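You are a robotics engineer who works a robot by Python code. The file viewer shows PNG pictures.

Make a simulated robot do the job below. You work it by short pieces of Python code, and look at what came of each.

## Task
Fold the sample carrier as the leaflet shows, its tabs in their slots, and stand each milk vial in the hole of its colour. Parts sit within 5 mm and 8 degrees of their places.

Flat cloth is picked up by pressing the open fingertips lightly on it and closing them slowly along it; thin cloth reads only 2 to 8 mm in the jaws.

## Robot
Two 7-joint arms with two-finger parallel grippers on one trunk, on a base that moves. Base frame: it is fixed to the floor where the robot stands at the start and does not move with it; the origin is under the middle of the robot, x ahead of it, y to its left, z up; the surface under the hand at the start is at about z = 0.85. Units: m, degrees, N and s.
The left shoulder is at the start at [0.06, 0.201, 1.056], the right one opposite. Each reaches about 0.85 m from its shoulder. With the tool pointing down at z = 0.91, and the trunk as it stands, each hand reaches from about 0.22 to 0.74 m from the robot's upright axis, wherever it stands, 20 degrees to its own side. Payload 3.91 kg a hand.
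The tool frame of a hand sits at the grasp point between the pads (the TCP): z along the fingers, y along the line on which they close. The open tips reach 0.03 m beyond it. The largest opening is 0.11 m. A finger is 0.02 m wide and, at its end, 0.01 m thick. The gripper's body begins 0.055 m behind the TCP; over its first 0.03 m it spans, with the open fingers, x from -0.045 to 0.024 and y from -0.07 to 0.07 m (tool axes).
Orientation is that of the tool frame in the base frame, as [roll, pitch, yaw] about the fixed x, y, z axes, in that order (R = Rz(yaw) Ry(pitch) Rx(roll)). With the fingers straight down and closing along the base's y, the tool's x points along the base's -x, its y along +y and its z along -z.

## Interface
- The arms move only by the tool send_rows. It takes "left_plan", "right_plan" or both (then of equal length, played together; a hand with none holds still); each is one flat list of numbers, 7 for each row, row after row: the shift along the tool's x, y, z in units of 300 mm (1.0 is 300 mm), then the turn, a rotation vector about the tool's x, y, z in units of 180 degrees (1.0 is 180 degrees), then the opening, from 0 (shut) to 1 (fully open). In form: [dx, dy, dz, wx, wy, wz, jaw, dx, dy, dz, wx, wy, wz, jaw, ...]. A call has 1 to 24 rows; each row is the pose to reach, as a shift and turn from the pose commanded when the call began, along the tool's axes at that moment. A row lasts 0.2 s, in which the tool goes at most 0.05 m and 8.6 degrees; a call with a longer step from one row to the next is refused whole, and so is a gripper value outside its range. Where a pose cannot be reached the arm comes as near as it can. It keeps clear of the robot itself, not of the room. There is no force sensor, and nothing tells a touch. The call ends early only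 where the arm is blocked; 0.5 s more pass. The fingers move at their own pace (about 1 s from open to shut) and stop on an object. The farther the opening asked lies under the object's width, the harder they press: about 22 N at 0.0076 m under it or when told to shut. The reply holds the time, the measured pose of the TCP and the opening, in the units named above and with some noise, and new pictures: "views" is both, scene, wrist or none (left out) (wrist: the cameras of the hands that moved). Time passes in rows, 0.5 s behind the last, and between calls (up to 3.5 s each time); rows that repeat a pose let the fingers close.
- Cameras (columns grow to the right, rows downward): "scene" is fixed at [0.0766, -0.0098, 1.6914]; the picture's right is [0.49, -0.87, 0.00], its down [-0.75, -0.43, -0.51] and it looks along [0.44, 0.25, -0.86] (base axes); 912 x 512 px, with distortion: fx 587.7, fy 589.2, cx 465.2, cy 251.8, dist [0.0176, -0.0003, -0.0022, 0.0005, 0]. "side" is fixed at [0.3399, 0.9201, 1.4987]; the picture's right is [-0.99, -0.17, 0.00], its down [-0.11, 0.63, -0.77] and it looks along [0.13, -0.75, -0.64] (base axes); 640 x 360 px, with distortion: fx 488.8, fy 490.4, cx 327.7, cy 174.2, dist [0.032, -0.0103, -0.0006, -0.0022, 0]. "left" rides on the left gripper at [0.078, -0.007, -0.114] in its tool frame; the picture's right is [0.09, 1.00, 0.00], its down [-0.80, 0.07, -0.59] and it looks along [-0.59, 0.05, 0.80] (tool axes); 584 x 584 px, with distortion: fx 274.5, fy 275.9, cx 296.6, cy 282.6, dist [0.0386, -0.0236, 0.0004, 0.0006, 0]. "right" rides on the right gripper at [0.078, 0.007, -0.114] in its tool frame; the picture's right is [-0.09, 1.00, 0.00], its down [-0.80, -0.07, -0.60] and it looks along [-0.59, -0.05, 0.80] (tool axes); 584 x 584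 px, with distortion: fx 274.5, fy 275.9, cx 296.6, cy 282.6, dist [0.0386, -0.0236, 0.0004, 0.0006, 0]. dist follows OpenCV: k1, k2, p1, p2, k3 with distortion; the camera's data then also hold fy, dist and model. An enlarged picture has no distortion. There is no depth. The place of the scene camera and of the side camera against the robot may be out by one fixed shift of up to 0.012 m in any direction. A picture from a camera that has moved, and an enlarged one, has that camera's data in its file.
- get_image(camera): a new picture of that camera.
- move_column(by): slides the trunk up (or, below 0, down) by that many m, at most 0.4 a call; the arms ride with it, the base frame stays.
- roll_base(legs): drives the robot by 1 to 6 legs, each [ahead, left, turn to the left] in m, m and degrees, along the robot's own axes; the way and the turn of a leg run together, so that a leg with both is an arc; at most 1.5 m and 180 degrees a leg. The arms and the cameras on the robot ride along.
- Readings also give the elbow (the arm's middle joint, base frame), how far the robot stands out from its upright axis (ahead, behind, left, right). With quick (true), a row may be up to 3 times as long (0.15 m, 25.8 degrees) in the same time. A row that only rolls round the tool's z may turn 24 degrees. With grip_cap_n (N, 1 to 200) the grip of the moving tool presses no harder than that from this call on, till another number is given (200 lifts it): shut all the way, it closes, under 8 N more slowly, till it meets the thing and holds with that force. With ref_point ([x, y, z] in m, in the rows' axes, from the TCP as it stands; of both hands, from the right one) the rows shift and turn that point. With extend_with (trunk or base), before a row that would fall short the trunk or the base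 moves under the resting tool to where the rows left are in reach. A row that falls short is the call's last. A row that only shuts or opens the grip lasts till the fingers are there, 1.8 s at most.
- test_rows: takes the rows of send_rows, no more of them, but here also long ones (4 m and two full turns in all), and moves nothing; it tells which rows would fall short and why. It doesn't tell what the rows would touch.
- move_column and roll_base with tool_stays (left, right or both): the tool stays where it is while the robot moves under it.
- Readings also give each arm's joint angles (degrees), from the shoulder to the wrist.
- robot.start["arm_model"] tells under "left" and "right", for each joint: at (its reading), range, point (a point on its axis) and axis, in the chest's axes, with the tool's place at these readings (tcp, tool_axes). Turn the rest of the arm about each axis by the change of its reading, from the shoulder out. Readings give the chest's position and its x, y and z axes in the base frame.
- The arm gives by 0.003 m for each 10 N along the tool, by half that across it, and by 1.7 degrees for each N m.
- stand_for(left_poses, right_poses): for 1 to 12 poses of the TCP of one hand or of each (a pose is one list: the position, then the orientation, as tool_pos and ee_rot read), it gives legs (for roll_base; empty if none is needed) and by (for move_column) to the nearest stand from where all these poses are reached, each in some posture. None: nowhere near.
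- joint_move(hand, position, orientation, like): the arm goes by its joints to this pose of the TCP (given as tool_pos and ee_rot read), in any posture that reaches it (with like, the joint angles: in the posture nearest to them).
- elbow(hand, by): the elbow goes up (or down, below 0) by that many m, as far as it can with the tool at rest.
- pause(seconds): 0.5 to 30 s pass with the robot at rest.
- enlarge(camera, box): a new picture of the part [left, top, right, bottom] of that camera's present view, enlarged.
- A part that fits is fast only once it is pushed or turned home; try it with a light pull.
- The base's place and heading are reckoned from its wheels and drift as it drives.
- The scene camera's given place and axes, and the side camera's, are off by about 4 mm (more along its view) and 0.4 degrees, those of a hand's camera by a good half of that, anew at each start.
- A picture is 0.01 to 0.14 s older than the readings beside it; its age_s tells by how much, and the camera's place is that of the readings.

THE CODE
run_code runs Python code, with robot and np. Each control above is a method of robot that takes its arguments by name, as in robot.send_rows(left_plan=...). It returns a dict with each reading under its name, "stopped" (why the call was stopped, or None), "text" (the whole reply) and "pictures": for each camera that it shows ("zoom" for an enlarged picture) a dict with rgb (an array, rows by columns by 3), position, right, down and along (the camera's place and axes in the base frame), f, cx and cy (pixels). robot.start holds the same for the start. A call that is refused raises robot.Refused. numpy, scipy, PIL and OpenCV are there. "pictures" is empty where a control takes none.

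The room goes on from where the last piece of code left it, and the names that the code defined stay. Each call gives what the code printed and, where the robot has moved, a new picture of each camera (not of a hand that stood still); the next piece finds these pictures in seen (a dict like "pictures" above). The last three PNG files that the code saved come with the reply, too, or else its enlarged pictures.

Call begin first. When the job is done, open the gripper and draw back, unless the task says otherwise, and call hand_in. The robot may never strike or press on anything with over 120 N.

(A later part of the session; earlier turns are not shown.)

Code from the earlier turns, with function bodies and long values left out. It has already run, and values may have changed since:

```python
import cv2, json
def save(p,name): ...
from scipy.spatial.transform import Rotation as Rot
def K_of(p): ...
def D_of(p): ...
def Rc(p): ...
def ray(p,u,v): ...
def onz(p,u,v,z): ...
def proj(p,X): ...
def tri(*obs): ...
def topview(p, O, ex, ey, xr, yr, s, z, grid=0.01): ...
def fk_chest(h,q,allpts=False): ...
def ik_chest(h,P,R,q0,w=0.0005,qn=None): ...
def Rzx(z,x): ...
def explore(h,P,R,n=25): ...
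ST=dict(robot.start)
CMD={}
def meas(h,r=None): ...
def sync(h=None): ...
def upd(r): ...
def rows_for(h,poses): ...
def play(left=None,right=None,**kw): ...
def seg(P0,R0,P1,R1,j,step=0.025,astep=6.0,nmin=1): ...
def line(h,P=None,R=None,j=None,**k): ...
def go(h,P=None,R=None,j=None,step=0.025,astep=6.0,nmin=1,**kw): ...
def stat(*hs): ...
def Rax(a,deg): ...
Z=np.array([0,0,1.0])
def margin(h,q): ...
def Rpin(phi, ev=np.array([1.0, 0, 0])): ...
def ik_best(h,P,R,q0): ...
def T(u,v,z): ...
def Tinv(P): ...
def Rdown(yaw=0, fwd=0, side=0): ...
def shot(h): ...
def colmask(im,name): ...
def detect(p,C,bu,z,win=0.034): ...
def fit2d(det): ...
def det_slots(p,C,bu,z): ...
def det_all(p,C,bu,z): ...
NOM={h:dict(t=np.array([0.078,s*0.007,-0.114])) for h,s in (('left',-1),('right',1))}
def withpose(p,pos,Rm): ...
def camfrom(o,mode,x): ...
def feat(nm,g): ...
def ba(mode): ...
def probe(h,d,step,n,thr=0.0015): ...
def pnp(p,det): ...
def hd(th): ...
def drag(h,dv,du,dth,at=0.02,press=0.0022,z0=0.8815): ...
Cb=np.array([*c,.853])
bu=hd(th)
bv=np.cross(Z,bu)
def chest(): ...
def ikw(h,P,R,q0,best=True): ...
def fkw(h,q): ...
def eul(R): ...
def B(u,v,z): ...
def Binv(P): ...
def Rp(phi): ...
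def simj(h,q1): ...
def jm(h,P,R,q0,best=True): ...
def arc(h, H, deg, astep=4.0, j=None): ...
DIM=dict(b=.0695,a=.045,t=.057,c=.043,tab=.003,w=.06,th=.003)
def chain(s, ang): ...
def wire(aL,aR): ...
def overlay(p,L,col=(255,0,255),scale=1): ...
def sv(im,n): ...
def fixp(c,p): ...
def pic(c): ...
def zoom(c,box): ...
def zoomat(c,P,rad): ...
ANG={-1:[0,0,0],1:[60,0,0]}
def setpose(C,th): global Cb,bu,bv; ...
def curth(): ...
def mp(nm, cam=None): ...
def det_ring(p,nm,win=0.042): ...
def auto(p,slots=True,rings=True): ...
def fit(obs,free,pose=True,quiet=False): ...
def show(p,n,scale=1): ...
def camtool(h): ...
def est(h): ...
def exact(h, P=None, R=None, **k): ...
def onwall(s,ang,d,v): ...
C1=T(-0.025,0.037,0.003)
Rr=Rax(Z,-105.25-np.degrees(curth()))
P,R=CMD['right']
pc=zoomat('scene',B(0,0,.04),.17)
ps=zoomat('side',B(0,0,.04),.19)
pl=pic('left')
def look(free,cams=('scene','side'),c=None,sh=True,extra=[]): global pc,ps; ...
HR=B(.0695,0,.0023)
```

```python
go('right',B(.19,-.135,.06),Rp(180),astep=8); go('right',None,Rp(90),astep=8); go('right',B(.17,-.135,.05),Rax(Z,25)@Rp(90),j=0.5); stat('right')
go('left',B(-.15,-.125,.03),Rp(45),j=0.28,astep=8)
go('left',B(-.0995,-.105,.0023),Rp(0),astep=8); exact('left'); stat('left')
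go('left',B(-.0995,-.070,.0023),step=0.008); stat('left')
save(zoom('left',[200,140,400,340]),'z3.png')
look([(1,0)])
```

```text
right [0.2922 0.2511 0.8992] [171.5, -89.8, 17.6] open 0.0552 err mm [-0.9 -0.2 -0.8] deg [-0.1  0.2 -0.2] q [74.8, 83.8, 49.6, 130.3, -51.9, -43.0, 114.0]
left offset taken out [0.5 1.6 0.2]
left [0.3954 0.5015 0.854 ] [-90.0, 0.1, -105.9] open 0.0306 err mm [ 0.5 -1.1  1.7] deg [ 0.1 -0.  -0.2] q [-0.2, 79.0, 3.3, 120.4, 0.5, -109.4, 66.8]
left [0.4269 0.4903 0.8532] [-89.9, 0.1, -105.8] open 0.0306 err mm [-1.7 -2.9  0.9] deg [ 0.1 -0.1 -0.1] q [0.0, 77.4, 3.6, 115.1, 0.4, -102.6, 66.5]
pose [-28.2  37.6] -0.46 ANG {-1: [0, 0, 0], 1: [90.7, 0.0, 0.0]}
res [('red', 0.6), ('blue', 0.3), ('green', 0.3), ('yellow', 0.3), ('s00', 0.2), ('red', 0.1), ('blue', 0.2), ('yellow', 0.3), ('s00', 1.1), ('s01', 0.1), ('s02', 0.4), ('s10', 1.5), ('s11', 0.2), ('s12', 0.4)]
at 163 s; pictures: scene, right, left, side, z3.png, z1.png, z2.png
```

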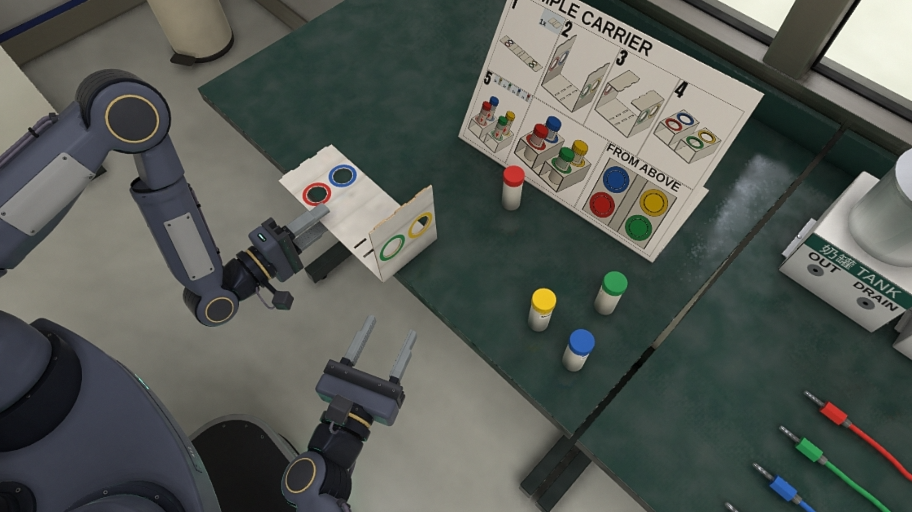

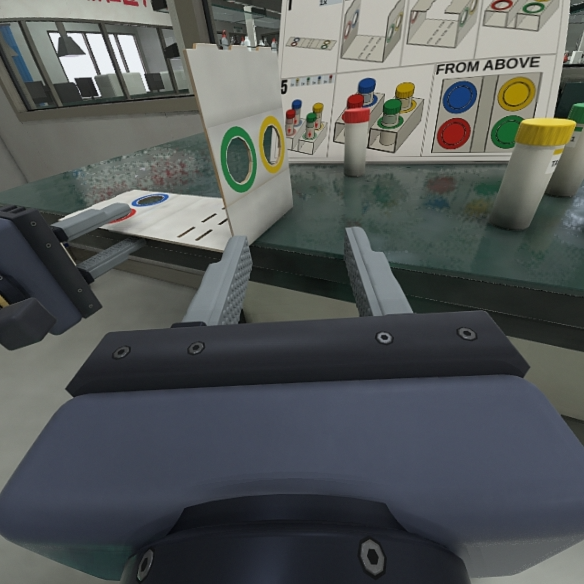

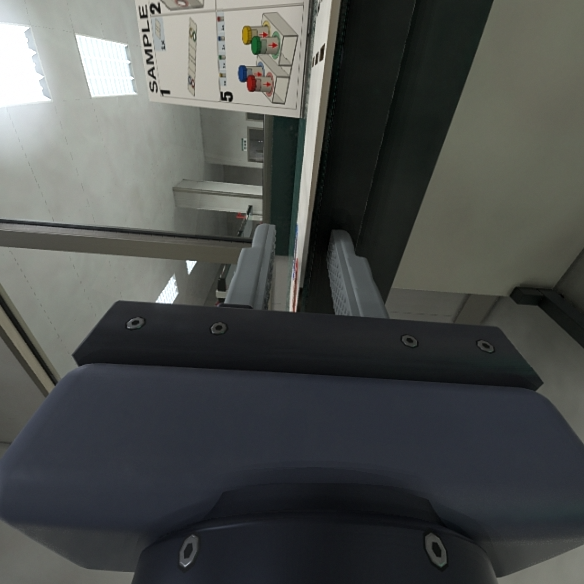

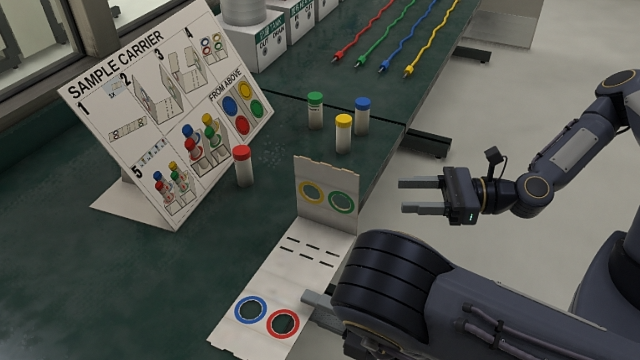

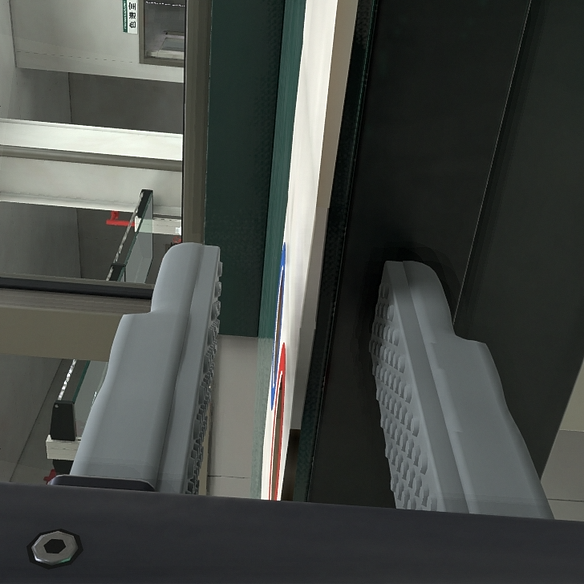

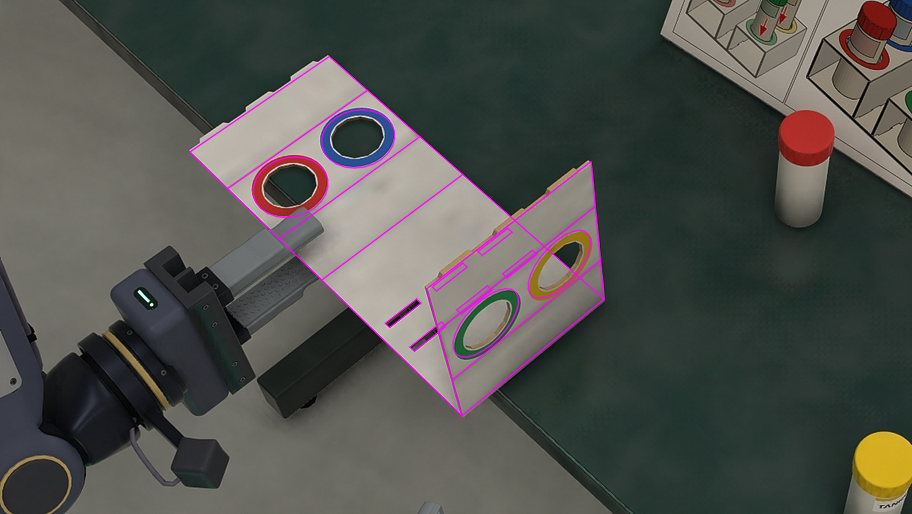

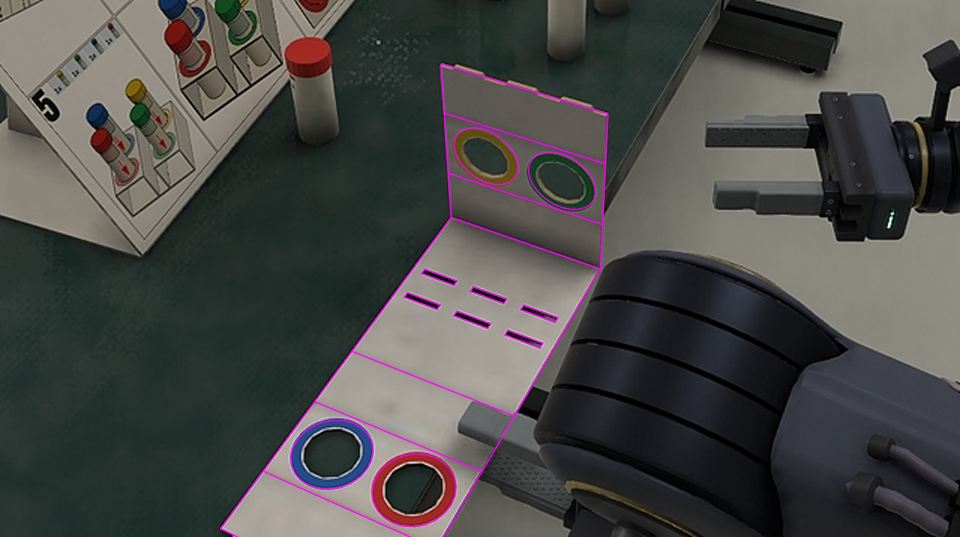

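```python
go('left',j=0.0); go('left',nmin=1); stat('left')
HL=B(-.0695,0,.0023)
play(left=arc('left',HL,-68)); stat('left'); print(Tinv(ST['left_elbow']))
play(left=arc('left',HL,-68)); go('left',nmin=3); stat('left'); print(Tinv(ST['left_elbow']))
save(pic('right'),'z3.png')
play(left=arc('left',HL,45)); go('left',j=0.25); go('left',nmin=4); stat('left')
go('left',CMD['left'][0]-bv*0.05,step=0.012)
go('left',B(-.17,-.13,.05),Rp(0),astep=8)
ANG[-1][0]=90; look([(1,0),(-1,0)])
```

```text
left [0.4271 0.4905 0.8535] [-90.0, 0.2, -105.8] open 0.0022 err mm [-1.5 -2.7  1.2] deg [ 0.2 -0.1 -0.1] q [0.0, 77.3, 3.6, 115.2, 0.5, -102.4, 66.4]
left [0.4234 0.4737 0.8809] [-90.2, 67.6, -105.8] open 0.0022 err mm [-0.1 -1.5  0.9] deg [-0.4  0.2  0.1] q [-22.0, 74.8, -12.2, 117.1, 18.3, -97.2, 17.2]
[-0.1378 -0.1977  0.3401]
left [0.4144 0.4424 0.8731] [90.0, 44.5, 74.4] open 0.0022 err mm [-0.3 -1.2  0. ] deg [-0.5  0.1  0.1] q [-42.6, 82.9, -26.0, 113.9, 34.5, -87.3, -35.5]
[-0.0255 -0.2535  0.3321]
left [0.4191 0.4621 0.8819] [82.3, 89.2, 66.8] open 0.0279 err mm [-1.3 -1.8 -0.3] deg [-0.2 -0.   0.2] q [-29.6, 76.6, -16.8, 116.4, 24.7, -94.6, -0.8]
pose [-26.2  37.7] -0.11 ANG {-1: [89.3, 0.0, 0.0], 1: [91.4, 0.0, 0.0]}
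res [('red', 0.3), ('blue', 0.3), ('green', 0.3), ('yellow', 0.3), ('s00', 0.2), ('red', 0.3), ('yellow', 0.3), ('s10', 1.4)]
at 181 s; pictures: scene, right, left, side, z3.png, z1.png, z2.png
```

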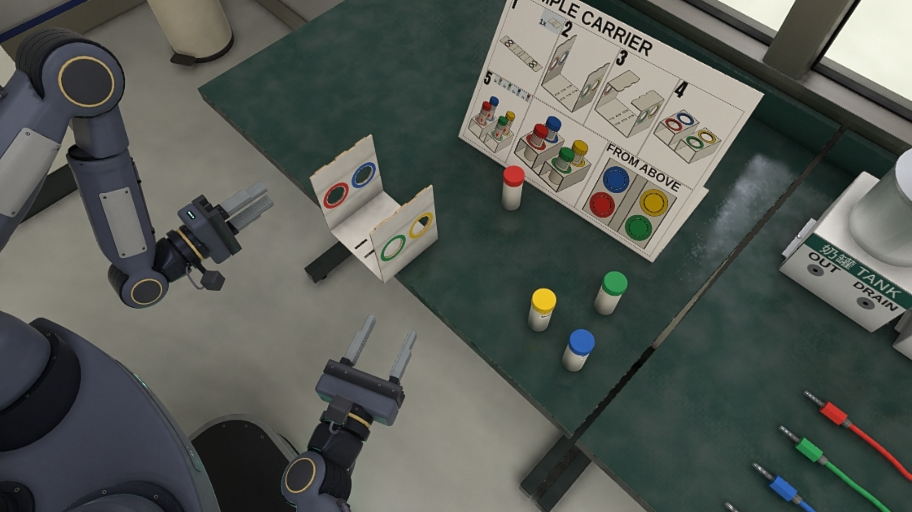

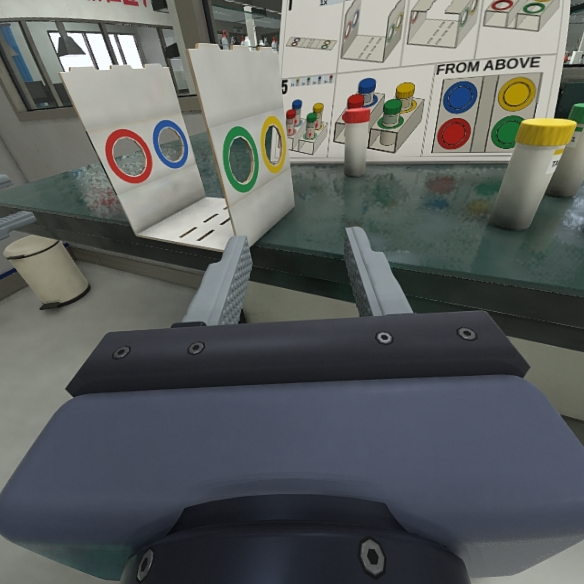

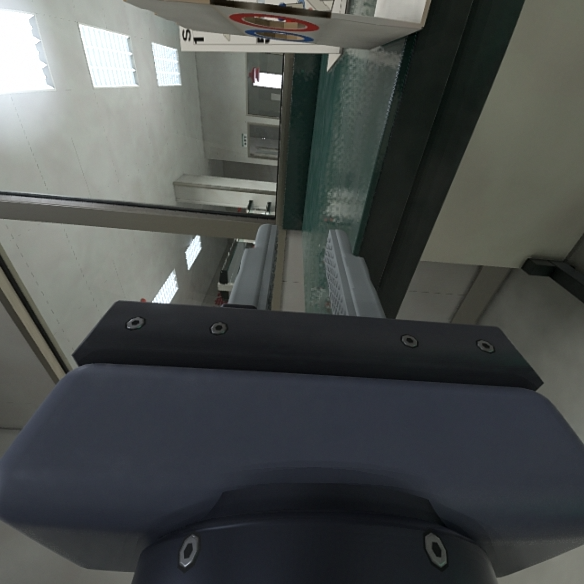

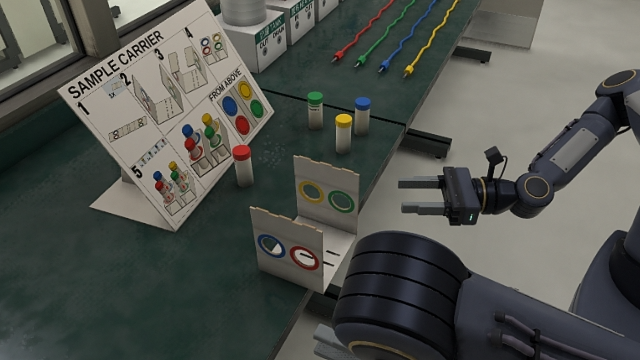

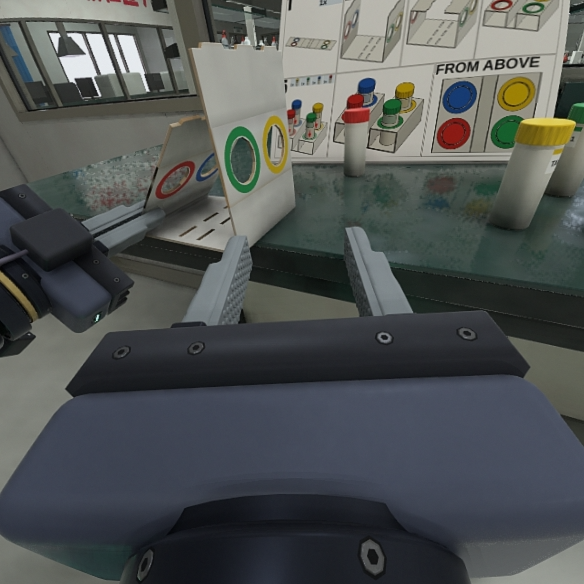

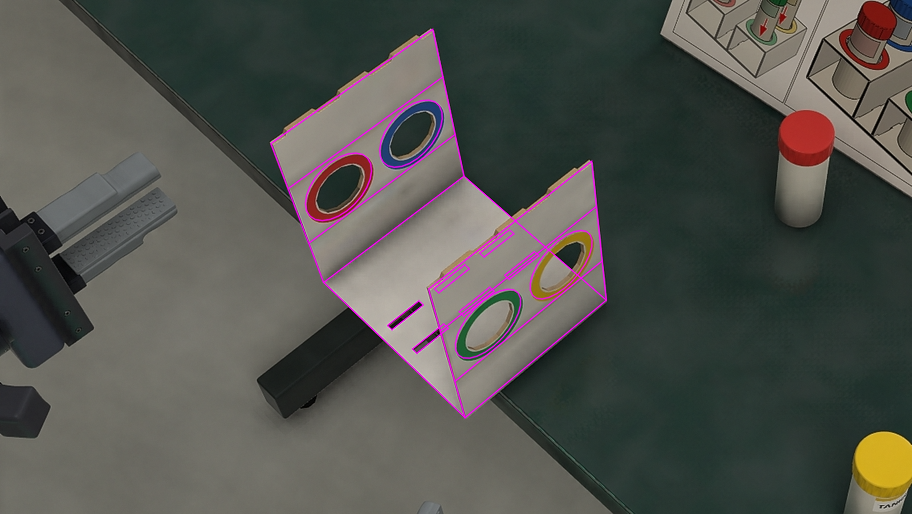

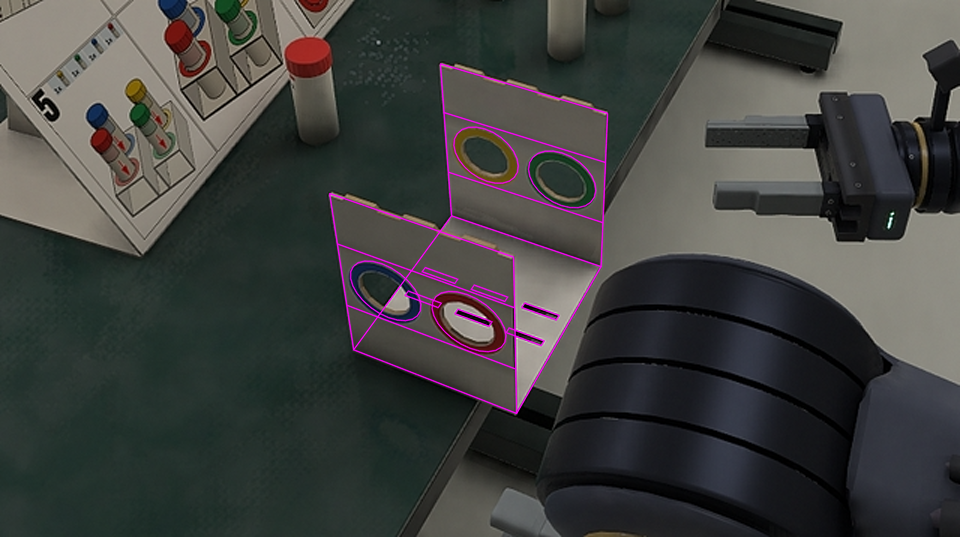

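```python
go('left',B(-.22,-.14,.14),Rp(0),j=0.0); stat('left')
QD=[-12.5,10,0.6,103.3,-20.5,72.3,20.4]
Pd=T(-0.25,-0.16,0.22); q,e=ikw('left',Pd,Rdown(),QD,False); simj('left',q)
jm('left',Pd,Rdown(),QD,False)
go('right',B(.12,-.125,.078),Rp(90),j=0.25); stat('right')
print(robot.test_rows(right_plan=rows_for('right',[(B(.0685,-.11,.078),Rp(91),.25),(B(.0685,-.07,.078),Rp(91),.25)]))['text'])
```

```text
left [0.3904 0.6268 0.9908] [-90.5, -0.2, -105.2] open 0.0 err mm [-1.5  1.   0.8] deg [-0.1  0.5  0.2] q [4.8, 42.5, -9.3, 143.4, -11.5, -96.4, 75.2]
  tip [-0.245 -0.075  0.142] wrist [-0.246 -0.31   0.143] elbow [-0.326 -0.274  0.443]
  tip [-0.222 -0.048  0.114] wrist [-0.246 -0.278  0.158] elbow [-0.324 -0.291  0.46 ]
  tip [-0.203 -0.033  0.093] wrist [-0.247 -0.247  0.179] elbow [-0.322 -0.31   0.475]
  tip [-0.19  -0.029  0.082] wrist [-0.247 -0.219  0.208] elbow [-0.321 -0.331  0.489]
  tip [-0.187 -0.036  0.08 ] wrist [-0.246 -0.195  0.242] elbow [-0.321 -0.352  0.502]
  tip [-0.193 -0.053  0.09 ] wrist [-0.246 -0.177  0.282] elbow [-0.322 -0.374  0.512]
  tip [-0.207 -0.08   0.111] wrist [-0.247 -0.164  0.327] elbow [-0.323 -0.396  0.52 ]
  tip [-0.227 -0.115  0.145] wrist [-0.248 -0.158  0.375] elbow [-0.325 -0.42   0.526]
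  tip [-0.25 -0.16  0.19] wrist [-0.25  -0.16   0.425] elbow [-0.328 -0.443  0.531]
wanted [ -9.  10.  -2. 104. -21.  70.  15.]
left [0.3371 0.6451 1.0709] [-179.9, -0.3, 164.9] open 0.0 err mm [0.3 0.6 0.9] deg [-0.   0.3  0.2] q [-7.5, 9.7, 0.3, 103.8, -21.1, 70.8, 16.1]
right [0.3159 0.292  0.9298] [174.8, -89.5, -9.9] open 0.0278 err mm [-0.4 -2.   1.8] deg [0.1 0.5 0.3] q [53.6, 101.4, 54.7, 132.9, -33.7, -87.7, 86.1]
every row is in reach
at 188 s; pictures: scene, right, left, side
```

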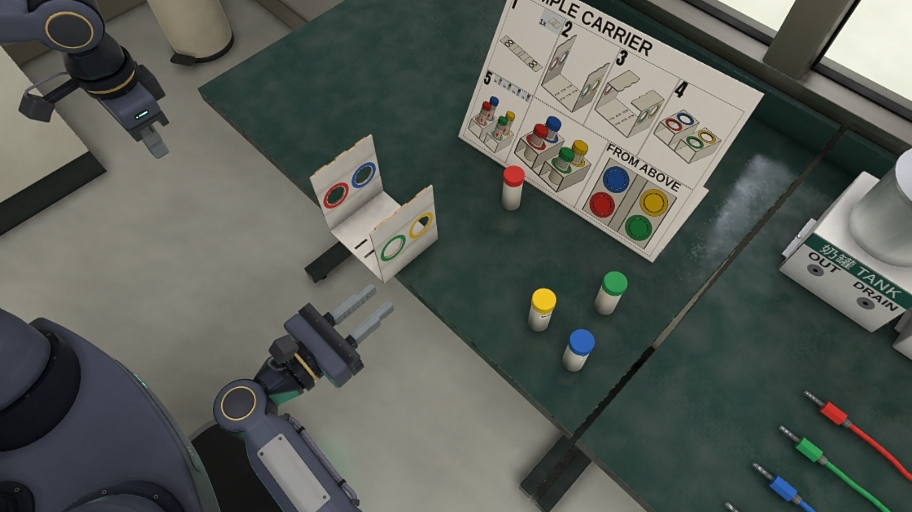

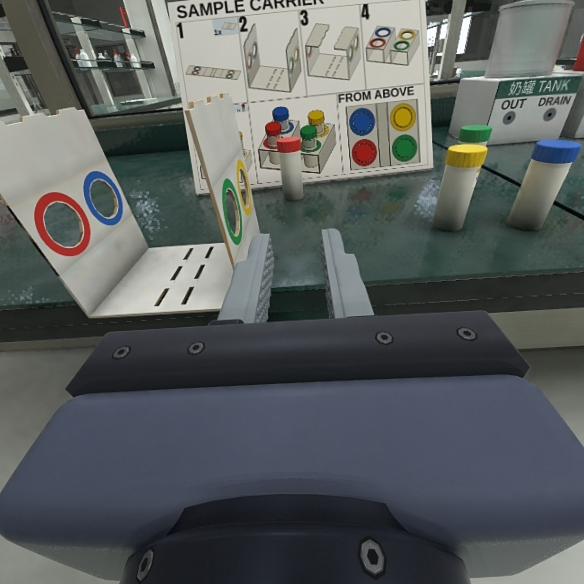

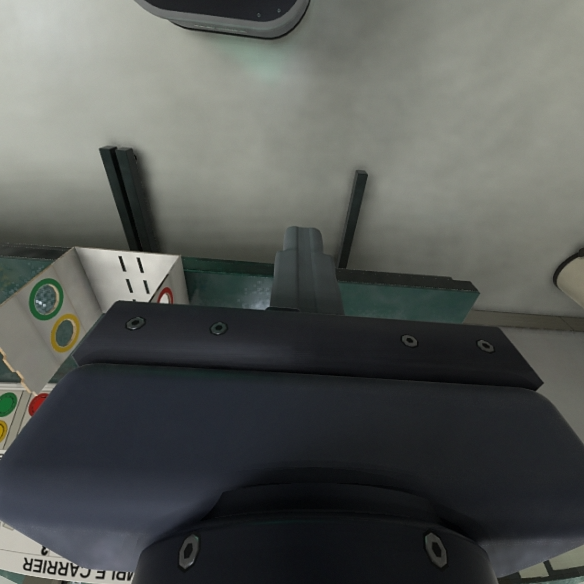

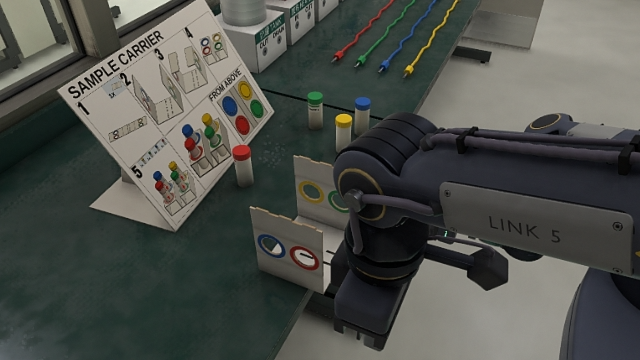

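```python
exact('right',B(.0682,-.105,.0775),Rp(91),step=0.015)
save(zoom('right',[200,60,400,340]),'z1.png')
go('right',B(.0682,-.035,.0775),step=0.01); stat('right')
go('right',j=0.0); go('right',nmin=1); stat('right')
RD=Rzx(-Z,-bv)
print(robot.test_rows(left_plan=rows_for('left',[(B(-.1,-.06,.22),RD,0),(B(.095,-.025,.21),RD,0),(B(.095,-.025,.17),RD,0)]))['text'])
for P in (B(.095,-.025,.21),B(.09,-.025,.17),B(.04,-.025,.12)):
    q,e=ikw('left',P,RD,ST['left_joint angles'],False); print(q.round(0),e)
```

```text
right offset taken out [ 0.1 -1.9 -0.4]
right [0.4187 0.3229 0.9297] [90.3, -89.2, 74.4] open 0.0278 err mm [1.9 2.8 2.2] deg [ 0.2 -0.   0.1] q [38.4, 101.7, 61.8, 113.7, -26.0, -82.6, 89.4]
right [0.4182 0.3228 0.9301] [94.3, -89.2, 70.3] open 0.0031 err mm [1.4 2.7 2.6] deg [ 0.2  0.  -0. ] q [38.4, 101.7, 61.9, 113.8, -25.9, -82.7, 89.3]
every row is in reach
[-33.  66.   2.  33. -19.  93.  35.] 5.076361688385256e-06
[-32.  65.   2.  41. -19.  85.  36.] 3.6718142981318777e-06
[-26.  61.   1.  55. -20.  74.  34.] 2.1343531174466993e-06
at 193 s; pictures: scene, right, side, z1.png
```

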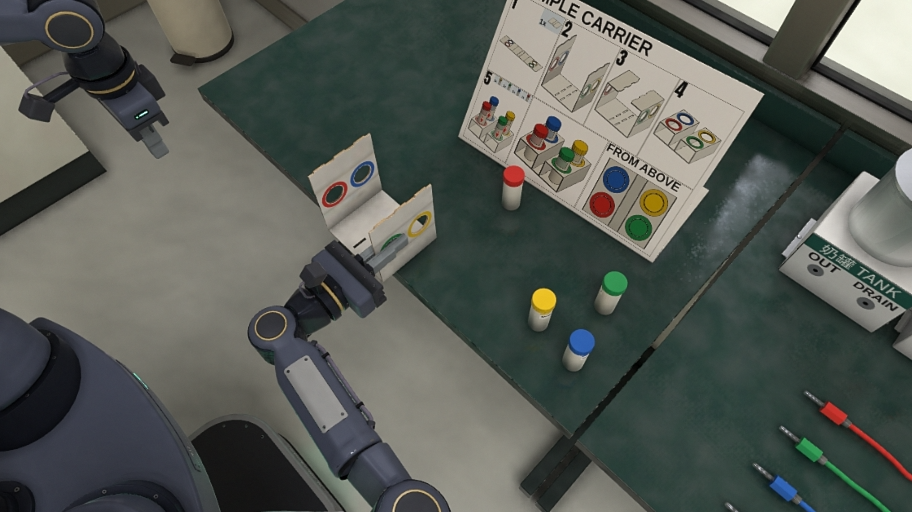

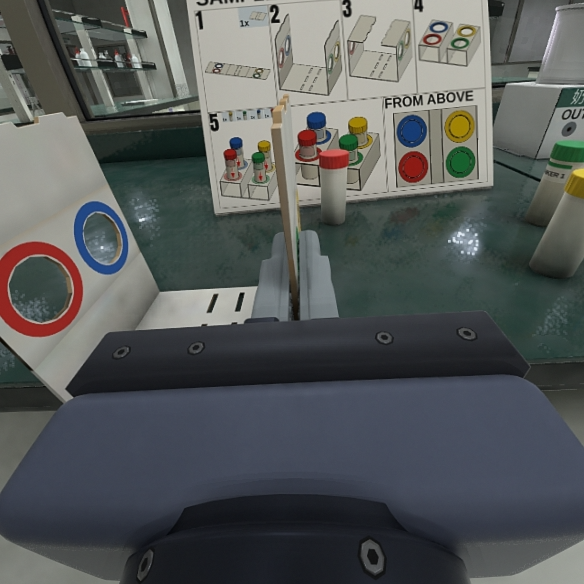

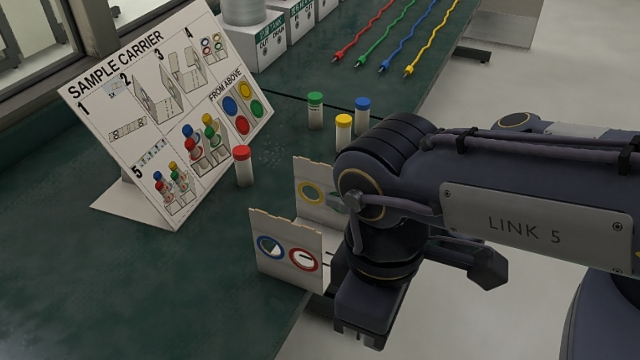

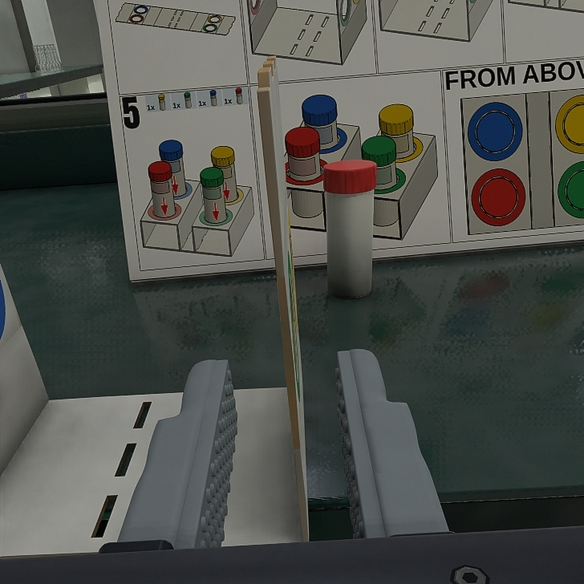

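```python
look([(1,0),(-1,0)],sh=False)
def tipfor(s,hinge,a,d,v,r=.0045,hw=.005):
    # TCP of a shut, upright pusher touching the outer face of a panel leaving hinge (outward u, z) at direction a
    ar=np.radians(a); e=np.array([np.cos(ar),np.sin(ar)]); n=np.array([np.sin(ar),-np.cos(ar)])
    K=np.array(hinge)+e*(d if a<=180 else d-2*hw)+n*(.0015+r); t=K+[hw if a<=180 else -hw,-r]
    return B(s*t[0],v,t[1]+.030)
RD=Rzx(-Z,-bv); H3=chain(1,ANG[1])[0][2]; print(H3)
go('left',B(-.12,-.08,.225),RD); go('left',B(.095,-.025,.215),RD)
exact('left',tipfor(1,H3,91,.036,-.025)+bu*.008,RD,step=0.012); stat('left')
play(left=[(tipfor(1,H3,a,.036,-.025),RD,0) for a in np.arange(91,152,4)]); stat()
ANG[1][2]=60
pr=pic('right'); show(pr,'z1.png',1.7)
pc=zoomat('scene',B(0,0,.06),.13); show(pc,'z2.png')
```

```text
pose [-29.3  37.4] -0.1 ANG {-1: [89.2, 0.0, 0.0], 1: [91.3, 0.0, 0.0]}
res [('red', 0.2), ('blue', 0.2), ('yellow', 0.2), ('s00', 0.1), ('red', 0.3), ('yellow', 0.2)]
[0.0672 0.1035]
left offset taken out [ 2.2 -0.7  0.5]
left [0.4201 0.3046 1.0142] [179.7, 0.1, 164.7] open 0.0 err mm [-2.3  0.9 -0.9] deg [ 0.3 -0.2  0. ] q [-30.6, 63.7, 3.3, 44.8, -20.3, 83.1, 36.9]
left [0.4317 0.3448 1.0015] [180.0, 0.1, 164.7] open 0.0 err mm [-1.8  0.6 -0.2] deg [-0.  -0.1  0. ] q [-27.0, 58.8, 2.8, 54.0, -20.5, 77.8, 34.9]
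right [0.4174 0.3236 0.9281] [92.8, -88.9, 72.2] open 0.0031 err mm [0.6 3.5 0.6] deg [-0.1  0.1  0.4] q [38.2, 101.6, 61.8, 113.9, -25.9, -82.8, 89.0]
at 202 s; pictures: scene, left, side, z1.png, z2.png
```

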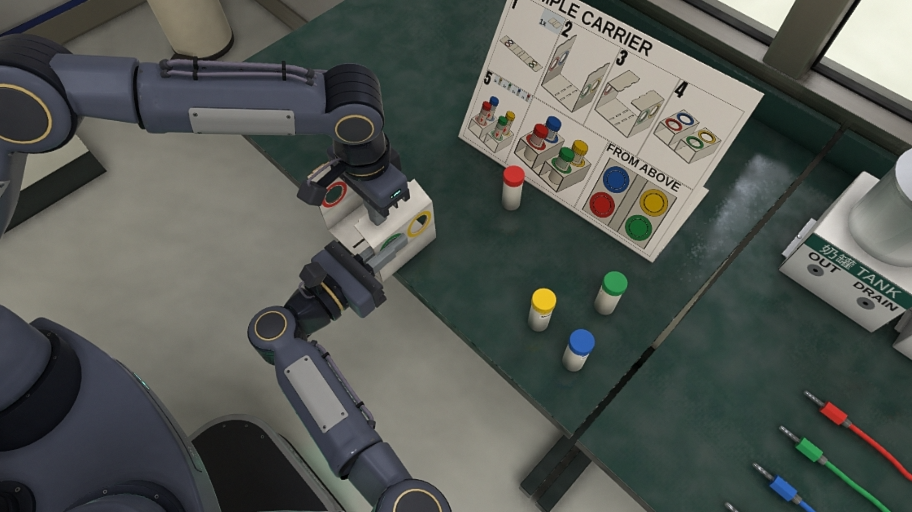

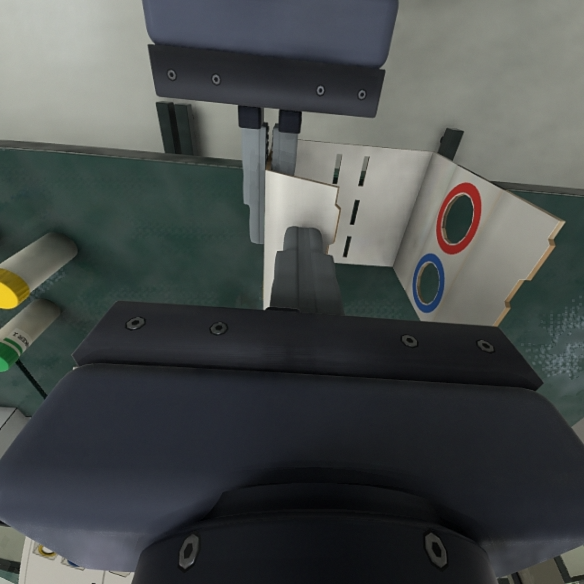

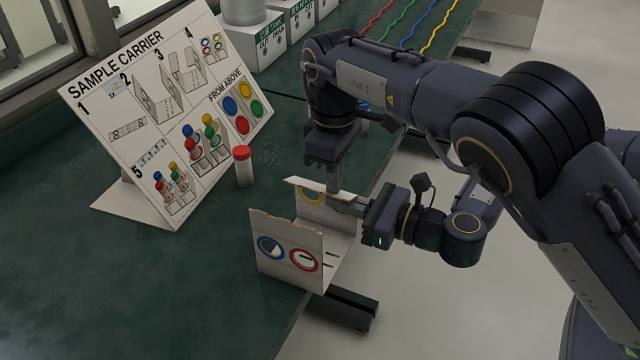

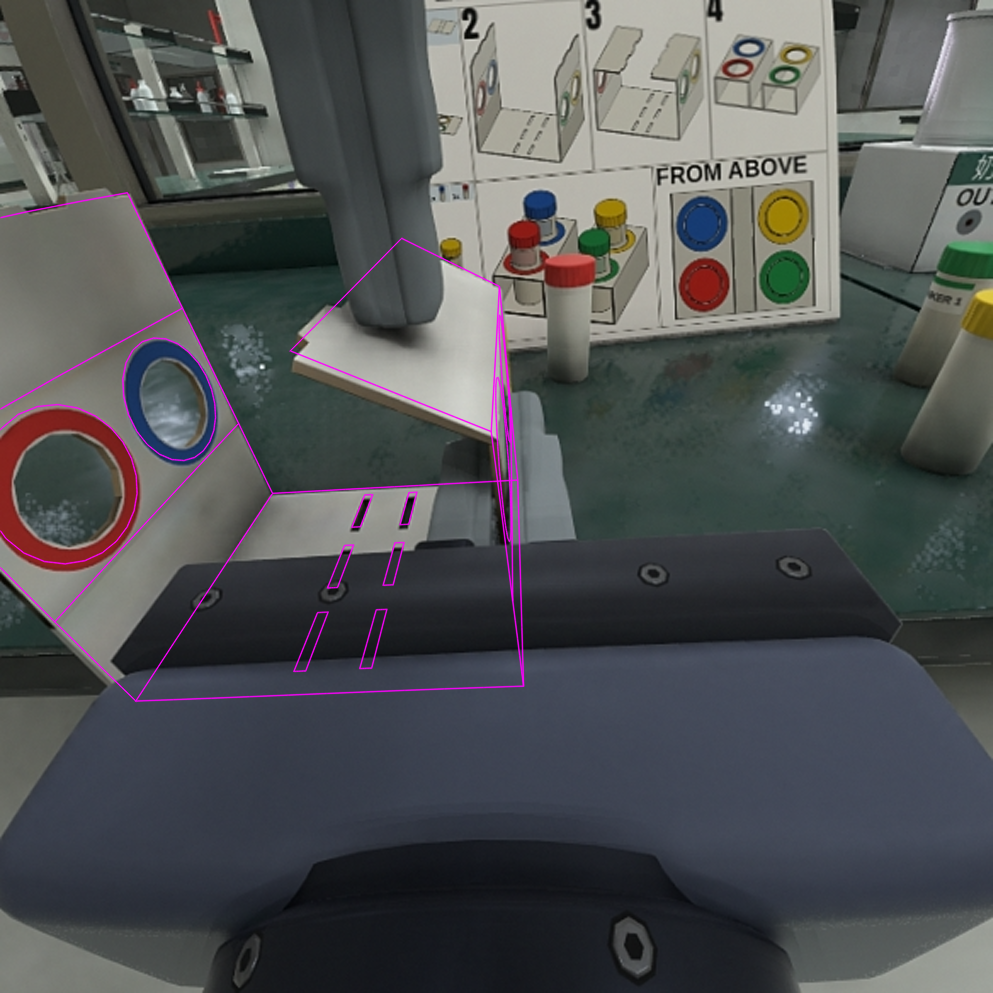

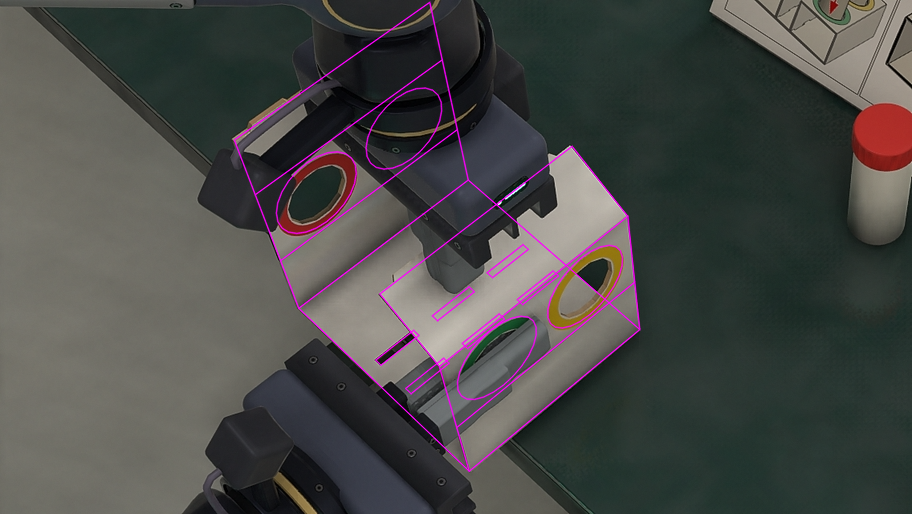

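```python
def section(p,v=-0.06,ur=(-.11,.11),zr=(-.015,.155),s=0.0002,model=True):
    im=topview(p,B(0,v,0),bu,Z,ur,zr,s,None,grid=0.01)
    if model:
        for sd in (-1,1):
            pts=np.vstack([[0,.0015],chain(sd,ANG[sd])[0]]); xy=np.stack([(pts[:,0]-ur[0])/s,(zr[1]-pts[:,1])/s],1)
            cv2.polylines(im,[np.round(xy*16).astype(np.int32)],False,(255,0,255),1,cv2.LINE_AA,4)
    return im
play(left=[(tipfor(1,H3,a,.036,-.025),RD,0) for a in np.arange(155,204,4)]); stat()
ANG[1][2]=112
pr=pic('right'); sv(section(pr),'z1.png')
ps=zoomat('side',B(0,0,.06),.12); show(ps,'z2.png',1.5)
```

```text
left [0.434  0.352  0.9749] [180.0, 0.1, 164.7] open 0.0 err mm [-1.6  0.4  0.6] deg [-0.  -0.1  0. ] q [-25.5, 59.4, 2.3, 57.3, -20.8, 73.6, 34.7]
right [0.4174 0.3219 0.9287] [92.8, -88.9, 72.0] open 0.0031 err mm [0.6 1.8 1.2] deg [-0.1  0.1  0.2] q [38.4, 101.5, 61.7, 114.0, -25.9, -82.7, 89.1]
at 205 s; pictures: scene, left, side, z1.png, z2.png
```

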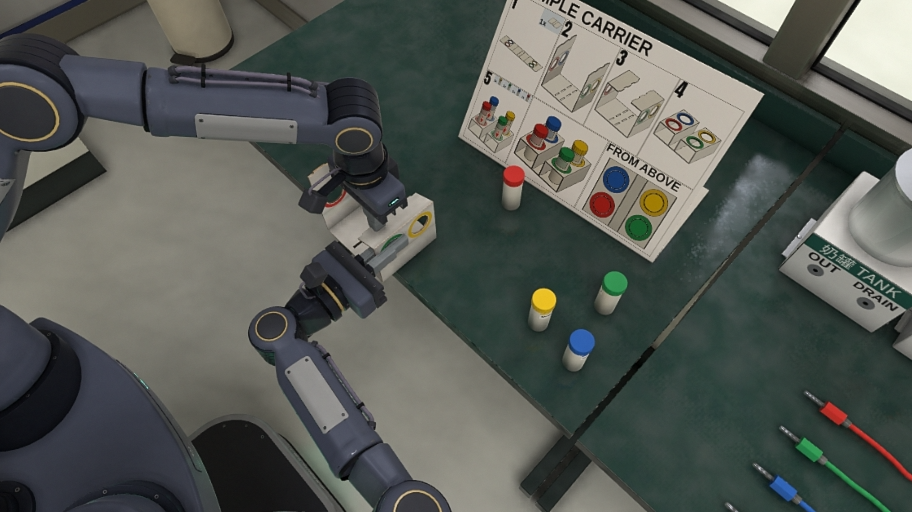

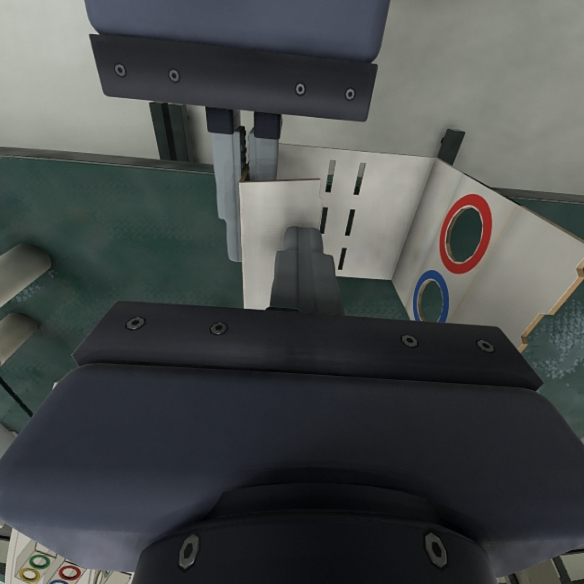

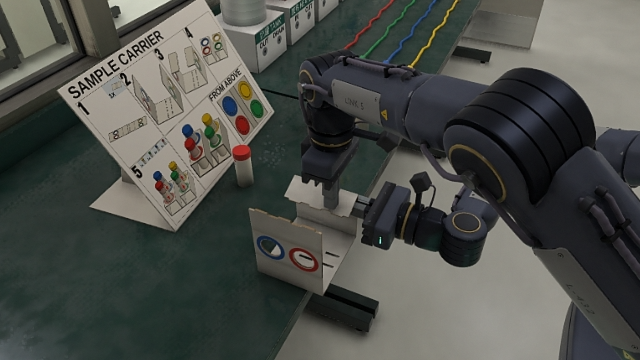

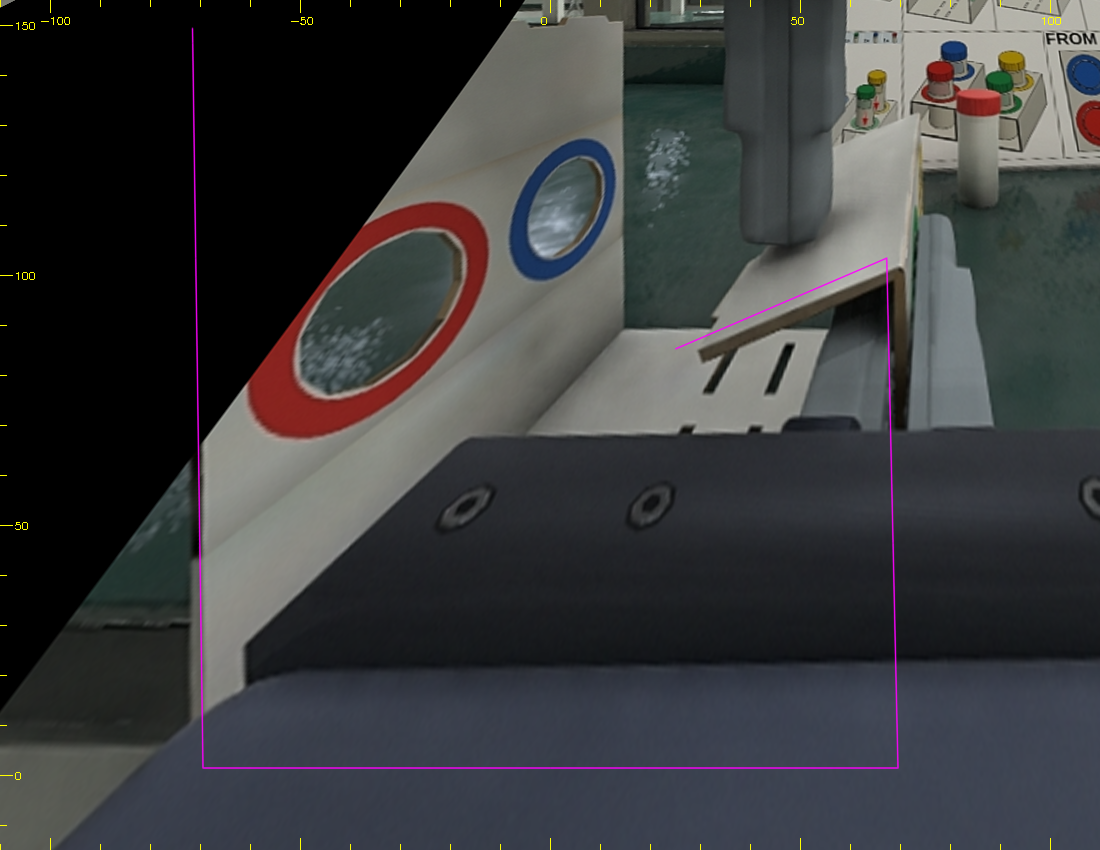

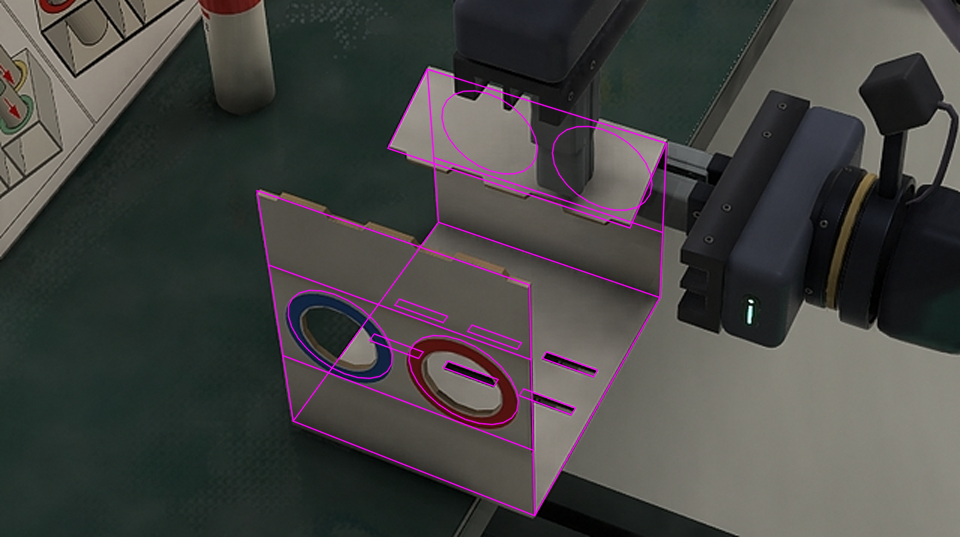

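```python
play(left=[(tipfor(1,H3,a,.036,-.025),RD,0) for a in [205,207,209,211,211,211]])
ANG[1][2]=120; a1=section(pic('right'),ur=(0,.1),zr=(.06,.14))
play(left=[(tipfor(1,H3,a,.036,-.025),RD,0) for a in np.arange(207,150,-5)])
go('left',CMD['left'][0]+Z*.06); 
ANG[1][2]=77; a2=section(pic('right'),ur=(0,.1),zr=(.06,.14))
sv(np.hstack([a1,a2]),'z1.png')
go('left',B(-.12,-.08,.225),RD); go('left',T(-0.27,-0.16,0.22),Rdown())
go('right',j=0.25); go('right',nmin=2); go('right',B(.0682,-.11,.0775),step=0.012); stat()
look([(1,0),(-1,0)],sh=False); show(pc,'z2.png'); show(ps,'z3.png',1.5)
```

```text
left [0.341  0.6642 1.069 ] [179.9, 0.1, 164.7] open 0.0 err mm [-1.1  0.4 -1. ] deg [ 0.1 -0.1 -0. ] q [-7.9, 8.7, -3.3, 104.2, -20.9, 69.9, 12.4]
right [0.343  0.3446 0.9268] [98.4, -89.0, 66.4] open 0.0277 err mm [-2.1  1.6 -0.7] deg [0.  0.1 0.2] q [40.4, 104.8, 55.8, 126.3, -31.7, -94.9, 85.8]
pose [-30.2  37.2] -0.11 ANG {-1: [89.2, 0.0, 0.0], 1: [90.6, 0.0, 77.0]}
res [('red', 0.3), ('blue', 0.1), ('green', 0.4), ('yellow', 0.3), ('s10', 1.1), ('red', 0.4)]
at 217 s; pictures: scene, right, left, side, z1.png, z2.png, z3.png
```

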